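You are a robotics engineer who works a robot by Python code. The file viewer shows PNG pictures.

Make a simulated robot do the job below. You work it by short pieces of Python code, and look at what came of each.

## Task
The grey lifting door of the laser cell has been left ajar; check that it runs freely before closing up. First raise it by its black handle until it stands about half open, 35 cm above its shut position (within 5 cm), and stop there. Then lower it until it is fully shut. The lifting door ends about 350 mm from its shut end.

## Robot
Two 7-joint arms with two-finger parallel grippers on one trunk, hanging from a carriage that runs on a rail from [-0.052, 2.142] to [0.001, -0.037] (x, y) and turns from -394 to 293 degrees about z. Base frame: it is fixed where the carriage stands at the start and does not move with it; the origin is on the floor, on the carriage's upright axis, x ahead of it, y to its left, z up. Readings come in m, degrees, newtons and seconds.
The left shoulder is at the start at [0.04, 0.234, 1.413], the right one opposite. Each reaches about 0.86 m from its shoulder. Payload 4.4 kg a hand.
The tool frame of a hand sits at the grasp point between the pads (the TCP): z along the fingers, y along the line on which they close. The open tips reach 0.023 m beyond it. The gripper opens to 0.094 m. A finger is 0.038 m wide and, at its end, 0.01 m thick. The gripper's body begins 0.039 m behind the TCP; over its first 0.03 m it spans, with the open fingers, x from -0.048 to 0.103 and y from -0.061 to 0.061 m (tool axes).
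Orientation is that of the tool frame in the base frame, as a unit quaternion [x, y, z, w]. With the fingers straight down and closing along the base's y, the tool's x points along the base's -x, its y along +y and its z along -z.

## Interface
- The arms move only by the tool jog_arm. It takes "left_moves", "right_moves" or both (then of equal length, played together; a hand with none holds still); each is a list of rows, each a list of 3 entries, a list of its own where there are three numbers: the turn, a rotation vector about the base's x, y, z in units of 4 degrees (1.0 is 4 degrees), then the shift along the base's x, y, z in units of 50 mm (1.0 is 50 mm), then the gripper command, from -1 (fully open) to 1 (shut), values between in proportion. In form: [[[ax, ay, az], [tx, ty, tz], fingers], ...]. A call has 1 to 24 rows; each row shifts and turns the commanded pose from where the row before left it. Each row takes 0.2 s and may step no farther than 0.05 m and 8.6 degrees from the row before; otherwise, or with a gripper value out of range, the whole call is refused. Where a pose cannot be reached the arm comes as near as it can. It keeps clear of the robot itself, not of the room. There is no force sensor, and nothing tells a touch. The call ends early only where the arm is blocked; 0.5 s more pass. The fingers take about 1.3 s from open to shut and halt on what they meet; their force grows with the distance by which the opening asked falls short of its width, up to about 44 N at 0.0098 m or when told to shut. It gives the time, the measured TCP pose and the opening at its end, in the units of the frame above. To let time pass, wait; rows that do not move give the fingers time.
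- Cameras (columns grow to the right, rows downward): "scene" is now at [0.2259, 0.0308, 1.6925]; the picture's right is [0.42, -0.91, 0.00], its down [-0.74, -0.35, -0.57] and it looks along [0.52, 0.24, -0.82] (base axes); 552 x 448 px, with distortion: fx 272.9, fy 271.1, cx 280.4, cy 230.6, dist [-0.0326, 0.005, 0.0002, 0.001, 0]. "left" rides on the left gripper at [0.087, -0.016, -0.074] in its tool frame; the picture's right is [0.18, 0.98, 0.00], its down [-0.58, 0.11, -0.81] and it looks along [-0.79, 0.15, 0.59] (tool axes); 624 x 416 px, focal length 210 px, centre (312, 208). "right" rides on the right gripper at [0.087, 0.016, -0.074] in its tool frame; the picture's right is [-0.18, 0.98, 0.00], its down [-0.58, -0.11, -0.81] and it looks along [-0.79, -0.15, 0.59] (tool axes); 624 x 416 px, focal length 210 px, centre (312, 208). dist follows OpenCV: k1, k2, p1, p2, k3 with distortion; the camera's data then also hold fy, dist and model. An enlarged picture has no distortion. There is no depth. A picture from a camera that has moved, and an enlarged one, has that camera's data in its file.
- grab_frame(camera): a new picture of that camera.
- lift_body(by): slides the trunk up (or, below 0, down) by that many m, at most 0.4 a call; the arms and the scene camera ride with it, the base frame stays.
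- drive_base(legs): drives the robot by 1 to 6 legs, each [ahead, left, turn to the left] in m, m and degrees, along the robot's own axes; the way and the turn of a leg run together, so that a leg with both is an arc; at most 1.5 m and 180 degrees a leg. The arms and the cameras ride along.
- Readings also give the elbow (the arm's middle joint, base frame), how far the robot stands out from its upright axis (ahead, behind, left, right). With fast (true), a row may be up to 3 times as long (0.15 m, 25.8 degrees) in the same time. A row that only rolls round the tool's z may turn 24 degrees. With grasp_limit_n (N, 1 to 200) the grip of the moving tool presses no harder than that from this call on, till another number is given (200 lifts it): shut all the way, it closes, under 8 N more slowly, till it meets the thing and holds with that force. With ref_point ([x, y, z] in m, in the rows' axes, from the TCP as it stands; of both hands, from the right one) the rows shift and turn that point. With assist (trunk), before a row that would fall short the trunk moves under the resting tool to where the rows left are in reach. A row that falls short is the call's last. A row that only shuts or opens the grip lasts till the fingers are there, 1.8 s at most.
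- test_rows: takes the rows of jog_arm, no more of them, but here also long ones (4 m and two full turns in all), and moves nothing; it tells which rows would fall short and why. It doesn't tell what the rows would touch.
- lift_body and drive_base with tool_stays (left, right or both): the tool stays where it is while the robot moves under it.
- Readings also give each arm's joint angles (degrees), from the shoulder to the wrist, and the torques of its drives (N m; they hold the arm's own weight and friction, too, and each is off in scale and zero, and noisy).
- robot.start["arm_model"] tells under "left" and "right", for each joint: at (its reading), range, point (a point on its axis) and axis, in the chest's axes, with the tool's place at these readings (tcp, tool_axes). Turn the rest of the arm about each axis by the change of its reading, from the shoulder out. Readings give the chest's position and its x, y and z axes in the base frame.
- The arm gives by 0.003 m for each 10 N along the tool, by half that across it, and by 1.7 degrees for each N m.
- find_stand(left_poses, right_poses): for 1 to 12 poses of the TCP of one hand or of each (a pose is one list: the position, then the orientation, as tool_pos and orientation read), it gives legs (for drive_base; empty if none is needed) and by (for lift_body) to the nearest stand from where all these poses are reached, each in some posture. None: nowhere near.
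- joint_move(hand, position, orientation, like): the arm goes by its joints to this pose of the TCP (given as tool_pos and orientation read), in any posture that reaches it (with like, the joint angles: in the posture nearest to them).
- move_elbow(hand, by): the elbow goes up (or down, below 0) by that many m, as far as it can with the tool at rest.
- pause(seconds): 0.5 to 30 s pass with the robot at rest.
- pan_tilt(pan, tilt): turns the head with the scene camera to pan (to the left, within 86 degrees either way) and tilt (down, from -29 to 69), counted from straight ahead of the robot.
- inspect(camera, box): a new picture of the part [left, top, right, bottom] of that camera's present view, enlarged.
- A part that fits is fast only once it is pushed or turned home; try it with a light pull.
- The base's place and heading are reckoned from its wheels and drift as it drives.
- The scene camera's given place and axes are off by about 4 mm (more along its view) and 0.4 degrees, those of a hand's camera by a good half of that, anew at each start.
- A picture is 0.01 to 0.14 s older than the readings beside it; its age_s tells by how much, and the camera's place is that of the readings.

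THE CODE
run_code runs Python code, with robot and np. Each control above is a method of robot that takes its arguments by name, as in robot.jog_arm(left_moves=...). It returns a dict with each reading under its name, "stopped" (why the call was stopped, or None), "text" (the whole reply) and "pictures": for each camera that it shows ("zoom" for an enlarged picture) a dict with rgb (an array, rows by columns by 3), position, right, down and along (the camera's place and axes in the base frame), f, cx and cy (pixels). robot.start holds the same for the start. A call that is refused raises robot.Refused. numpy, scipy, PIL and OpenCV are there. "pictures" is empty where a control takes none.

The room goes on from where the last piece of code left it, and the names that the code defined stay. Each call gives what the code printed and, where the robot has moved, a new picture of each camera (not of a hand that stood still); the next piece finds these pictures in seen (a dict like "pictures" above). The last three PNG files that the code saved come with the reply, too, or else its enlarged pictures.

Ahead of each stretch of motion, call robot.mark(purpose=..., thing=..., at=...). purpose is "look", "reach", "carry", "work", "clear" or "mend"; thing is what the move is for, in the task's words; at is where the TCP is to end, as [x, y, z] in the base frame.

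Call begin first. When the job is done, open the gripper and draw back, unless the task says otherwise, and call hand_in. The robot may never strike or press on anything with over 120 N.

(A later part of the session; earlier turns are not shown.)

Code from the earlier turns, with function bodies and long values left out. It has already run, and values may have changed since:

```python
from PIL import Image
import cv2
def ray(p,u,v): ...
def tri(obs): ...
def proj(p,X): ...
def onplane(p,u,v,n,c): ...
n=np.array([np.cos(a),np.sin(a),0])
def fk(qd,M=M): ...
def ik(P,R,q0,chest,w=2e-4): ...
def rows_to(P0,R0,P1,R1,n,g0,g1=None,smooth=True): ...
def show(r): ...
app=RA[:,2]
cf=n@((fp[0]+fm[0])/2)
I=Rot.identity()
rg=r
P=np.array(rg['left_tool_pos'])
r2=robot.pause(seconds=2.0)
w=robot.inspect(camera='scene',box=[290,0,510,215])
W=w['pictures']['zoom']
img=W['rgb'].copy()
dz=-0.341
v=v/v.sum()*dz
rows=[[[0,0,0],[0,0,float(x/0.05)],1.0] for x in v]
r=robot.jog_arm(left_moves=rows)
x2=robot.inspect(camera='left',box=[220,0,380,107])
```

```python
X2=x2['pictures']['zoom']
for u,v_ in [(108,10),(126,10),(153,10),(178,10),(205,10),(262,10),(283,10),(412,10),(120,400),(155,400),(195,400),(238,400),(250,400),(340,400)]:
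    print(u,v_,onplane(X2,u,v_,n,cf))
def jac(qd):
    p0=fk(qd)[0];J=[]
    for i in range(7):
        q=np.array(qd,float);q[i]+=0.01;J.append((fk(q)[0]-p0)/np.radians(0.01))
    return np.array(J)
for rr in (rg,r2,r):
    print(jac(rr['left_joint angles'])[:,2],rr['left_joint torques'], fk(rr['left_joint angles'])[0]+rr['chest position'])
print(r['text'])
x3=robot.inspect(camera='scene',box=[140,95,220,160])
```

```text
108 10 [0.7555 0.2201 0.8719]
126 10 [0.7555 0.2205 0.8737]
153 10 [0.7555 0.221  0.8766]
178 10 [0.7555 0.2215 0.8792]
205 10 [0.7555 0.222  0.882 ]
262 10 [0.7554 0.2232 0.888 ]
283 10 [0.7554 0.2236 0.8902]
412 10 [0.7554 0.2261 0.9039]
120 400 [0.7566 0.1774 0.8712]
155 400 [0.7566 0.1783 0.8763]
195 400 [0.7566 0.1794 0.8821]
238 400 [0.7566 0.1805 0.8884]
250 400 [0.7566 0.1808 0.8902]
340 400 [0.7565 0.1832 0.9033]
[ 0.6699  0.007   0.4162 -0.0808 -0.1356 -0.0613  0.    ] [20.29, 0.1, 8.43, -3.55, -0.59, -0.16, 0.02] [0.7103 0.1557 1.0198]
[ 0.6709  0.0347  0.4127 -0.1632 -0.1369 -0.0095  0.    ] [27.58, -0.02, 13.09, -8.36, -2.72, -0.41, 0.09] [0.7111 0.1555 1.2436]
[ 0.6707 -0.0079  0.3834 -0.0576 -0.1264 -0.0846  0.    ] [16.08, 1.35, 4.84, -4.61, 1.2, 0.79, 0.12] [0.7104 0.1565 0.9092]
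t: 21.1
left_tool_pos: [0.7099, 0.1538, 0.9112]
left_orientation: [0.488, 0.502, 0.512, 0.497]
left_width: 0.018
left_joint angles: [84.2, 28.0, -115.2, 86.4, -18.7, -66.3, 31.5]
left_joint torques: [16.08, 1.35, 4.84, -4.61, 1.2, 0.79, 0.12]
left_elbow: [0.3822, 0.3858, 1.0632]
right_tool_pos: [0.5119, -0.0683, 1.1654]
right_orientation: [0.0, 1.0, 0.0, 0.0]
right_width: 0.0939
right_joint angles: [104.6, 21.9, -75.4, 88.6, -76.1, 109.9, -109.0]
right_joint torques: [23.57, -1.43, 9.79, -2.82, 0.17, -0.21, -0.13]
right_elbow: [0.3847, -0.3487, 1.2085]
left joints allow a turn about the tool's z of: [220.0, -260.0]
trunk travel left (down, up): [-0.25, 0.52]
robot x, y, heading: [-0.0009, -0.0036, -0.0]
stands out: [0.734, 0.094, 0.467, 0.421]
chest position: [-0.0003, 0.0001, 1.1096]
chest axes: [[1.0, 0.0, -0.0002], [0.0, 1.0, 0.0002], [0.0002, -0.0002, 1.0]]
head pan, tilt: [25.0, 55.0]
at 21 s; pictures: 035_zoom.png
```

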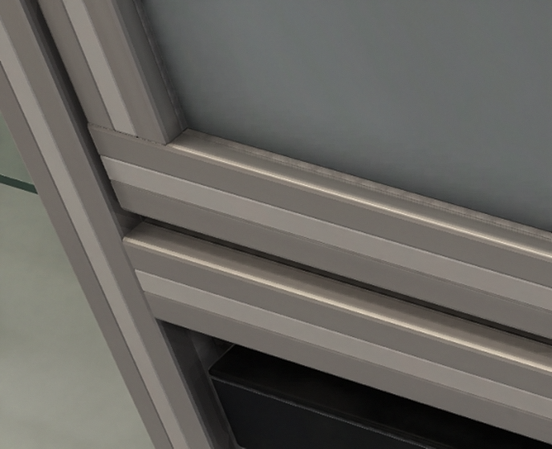

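```python
rb=r
rows=[[[0,0,0],[0,0,-x/0.05],1.0] for x in (0.005,0.005,0.004,0.003,0.002)]
r=robot.jog_arm(left_moves=rows);show(r)
x2=robot.inspect(camera='left',box=[220,0,380,107])
x3=robot.inspect(camera='scene',box=[140,95,220,160])
```

```text
stopped None
t 22.5
left_tool_pos [0.7111, 0.155, 0.9002]
left_orientation [0.488, 0.502, 0.513, 0.498]
left_width 0.018
left_joint angles [82.8, 27.4, -115.5, 85.1, -20.1, -66.4, 32.7]
left_joint torques [7.34, 3.59, -0.41, -5.2, 3.14, 1.77, 0.15]
left_elbow [0.3803, 0.3795, 1.0571]
right_tool_pos [0.5123, -0.068, 1.165]
chest position [0.0007, -0.0001, 1.1151]
at 22 s; pictures: scene, left, 037_zoom.png, 038_zoom.png
```

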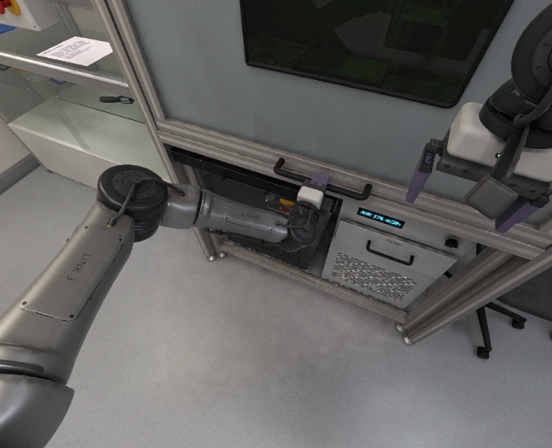

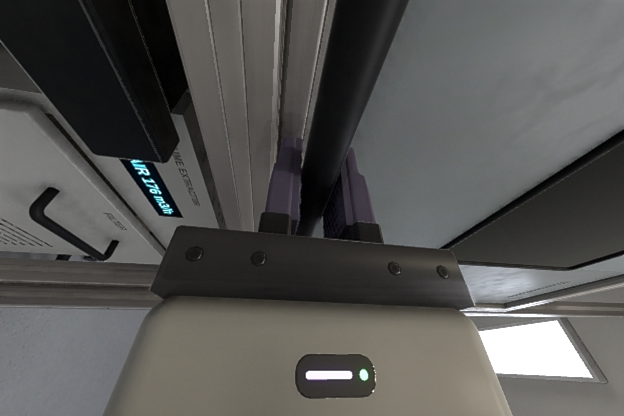

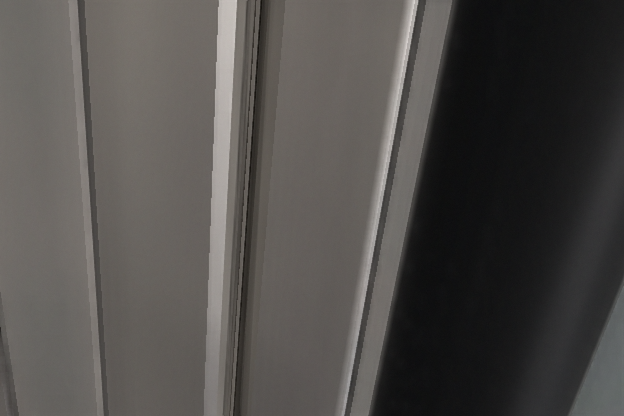

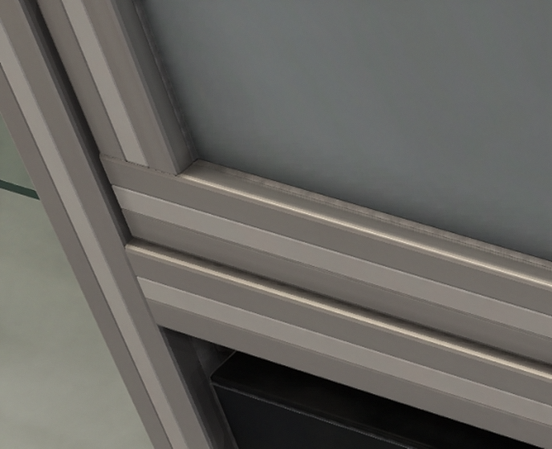

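```python
rs=r
back=-0.14*app+np.array([0,0,0.02])
rows=[[[0,0,0],[0,0,0],-1.0]]+rows_to([0,0,0],I,back,I,7,-1.0)
print(robot.test_rows(left_moves=rows)['text'])
robot.mark(purpose='clear',thing='black handle of the lifting door',at=[float(x) for x in np.array(rs['left_tool_pos'])+back])
r=robot.jog_arm(left_moves=rows);show(r)
x3=robot.inspect(camera='scene',box=[140,95,220,160])
x4=robot.inspect(camera='scene',box=[260,130,400,243])
x5=robot.inspect(camera='left',box=[240,0,400,107])
```

```text
every row is in reach
stopped None
t 25.9
left_tool_pos [0.5694, 0.155, 0.9024]
left_orientation [0.494, 0.506, 0.507, 0.493]
left_width 0.0938
left_joint angles [83.1, 36.0, -118.8, 114.8, -22.1, -87.1, 26.7]
left_joint torques [17.57, 0.31, 7.82, -0.85, -1.04, -0.29, 0.14]
left_elbow [0.3578, 0.4311, 1.0614]
right_tool_pos [0.5121, -0.0685, 1.1657]
chest position [0.0006, 0.0, 1.1122]
at 26 s; pictures: scene, left, 042_zoom.png, 043_zoom.png, 044_zoom.png
```

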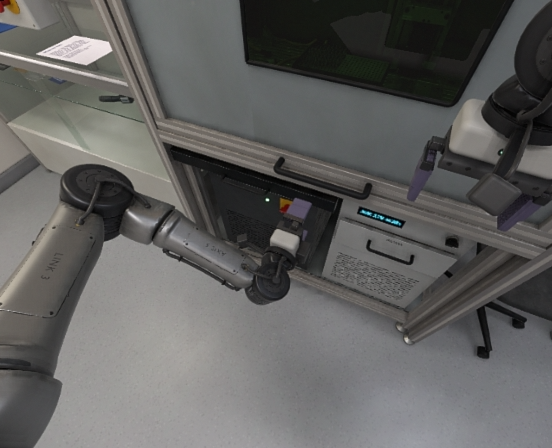

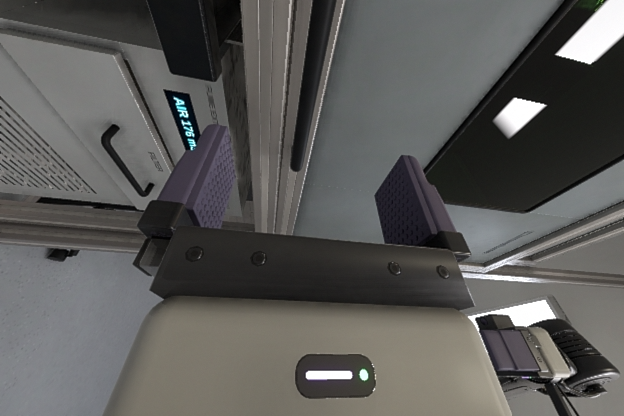

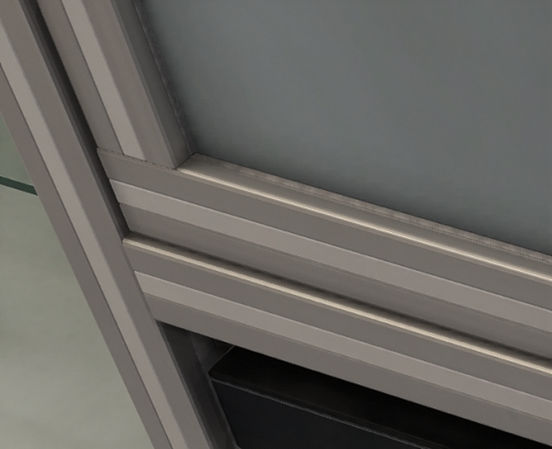

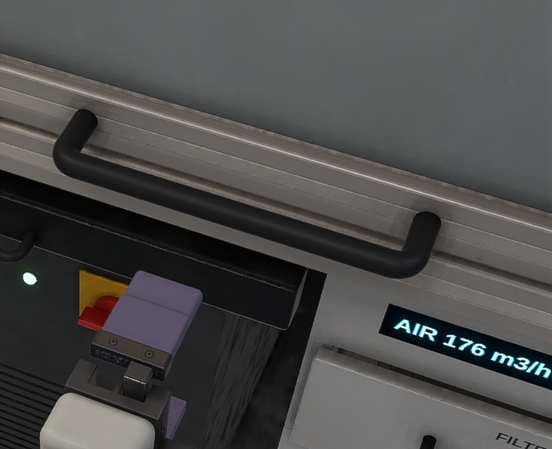

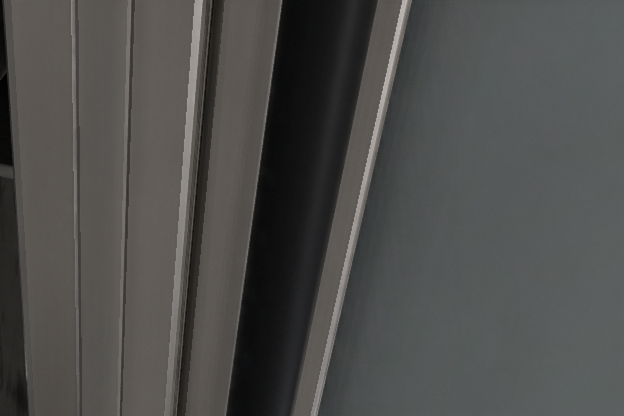

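Request:
hand_in()

```text
Handed in.
```

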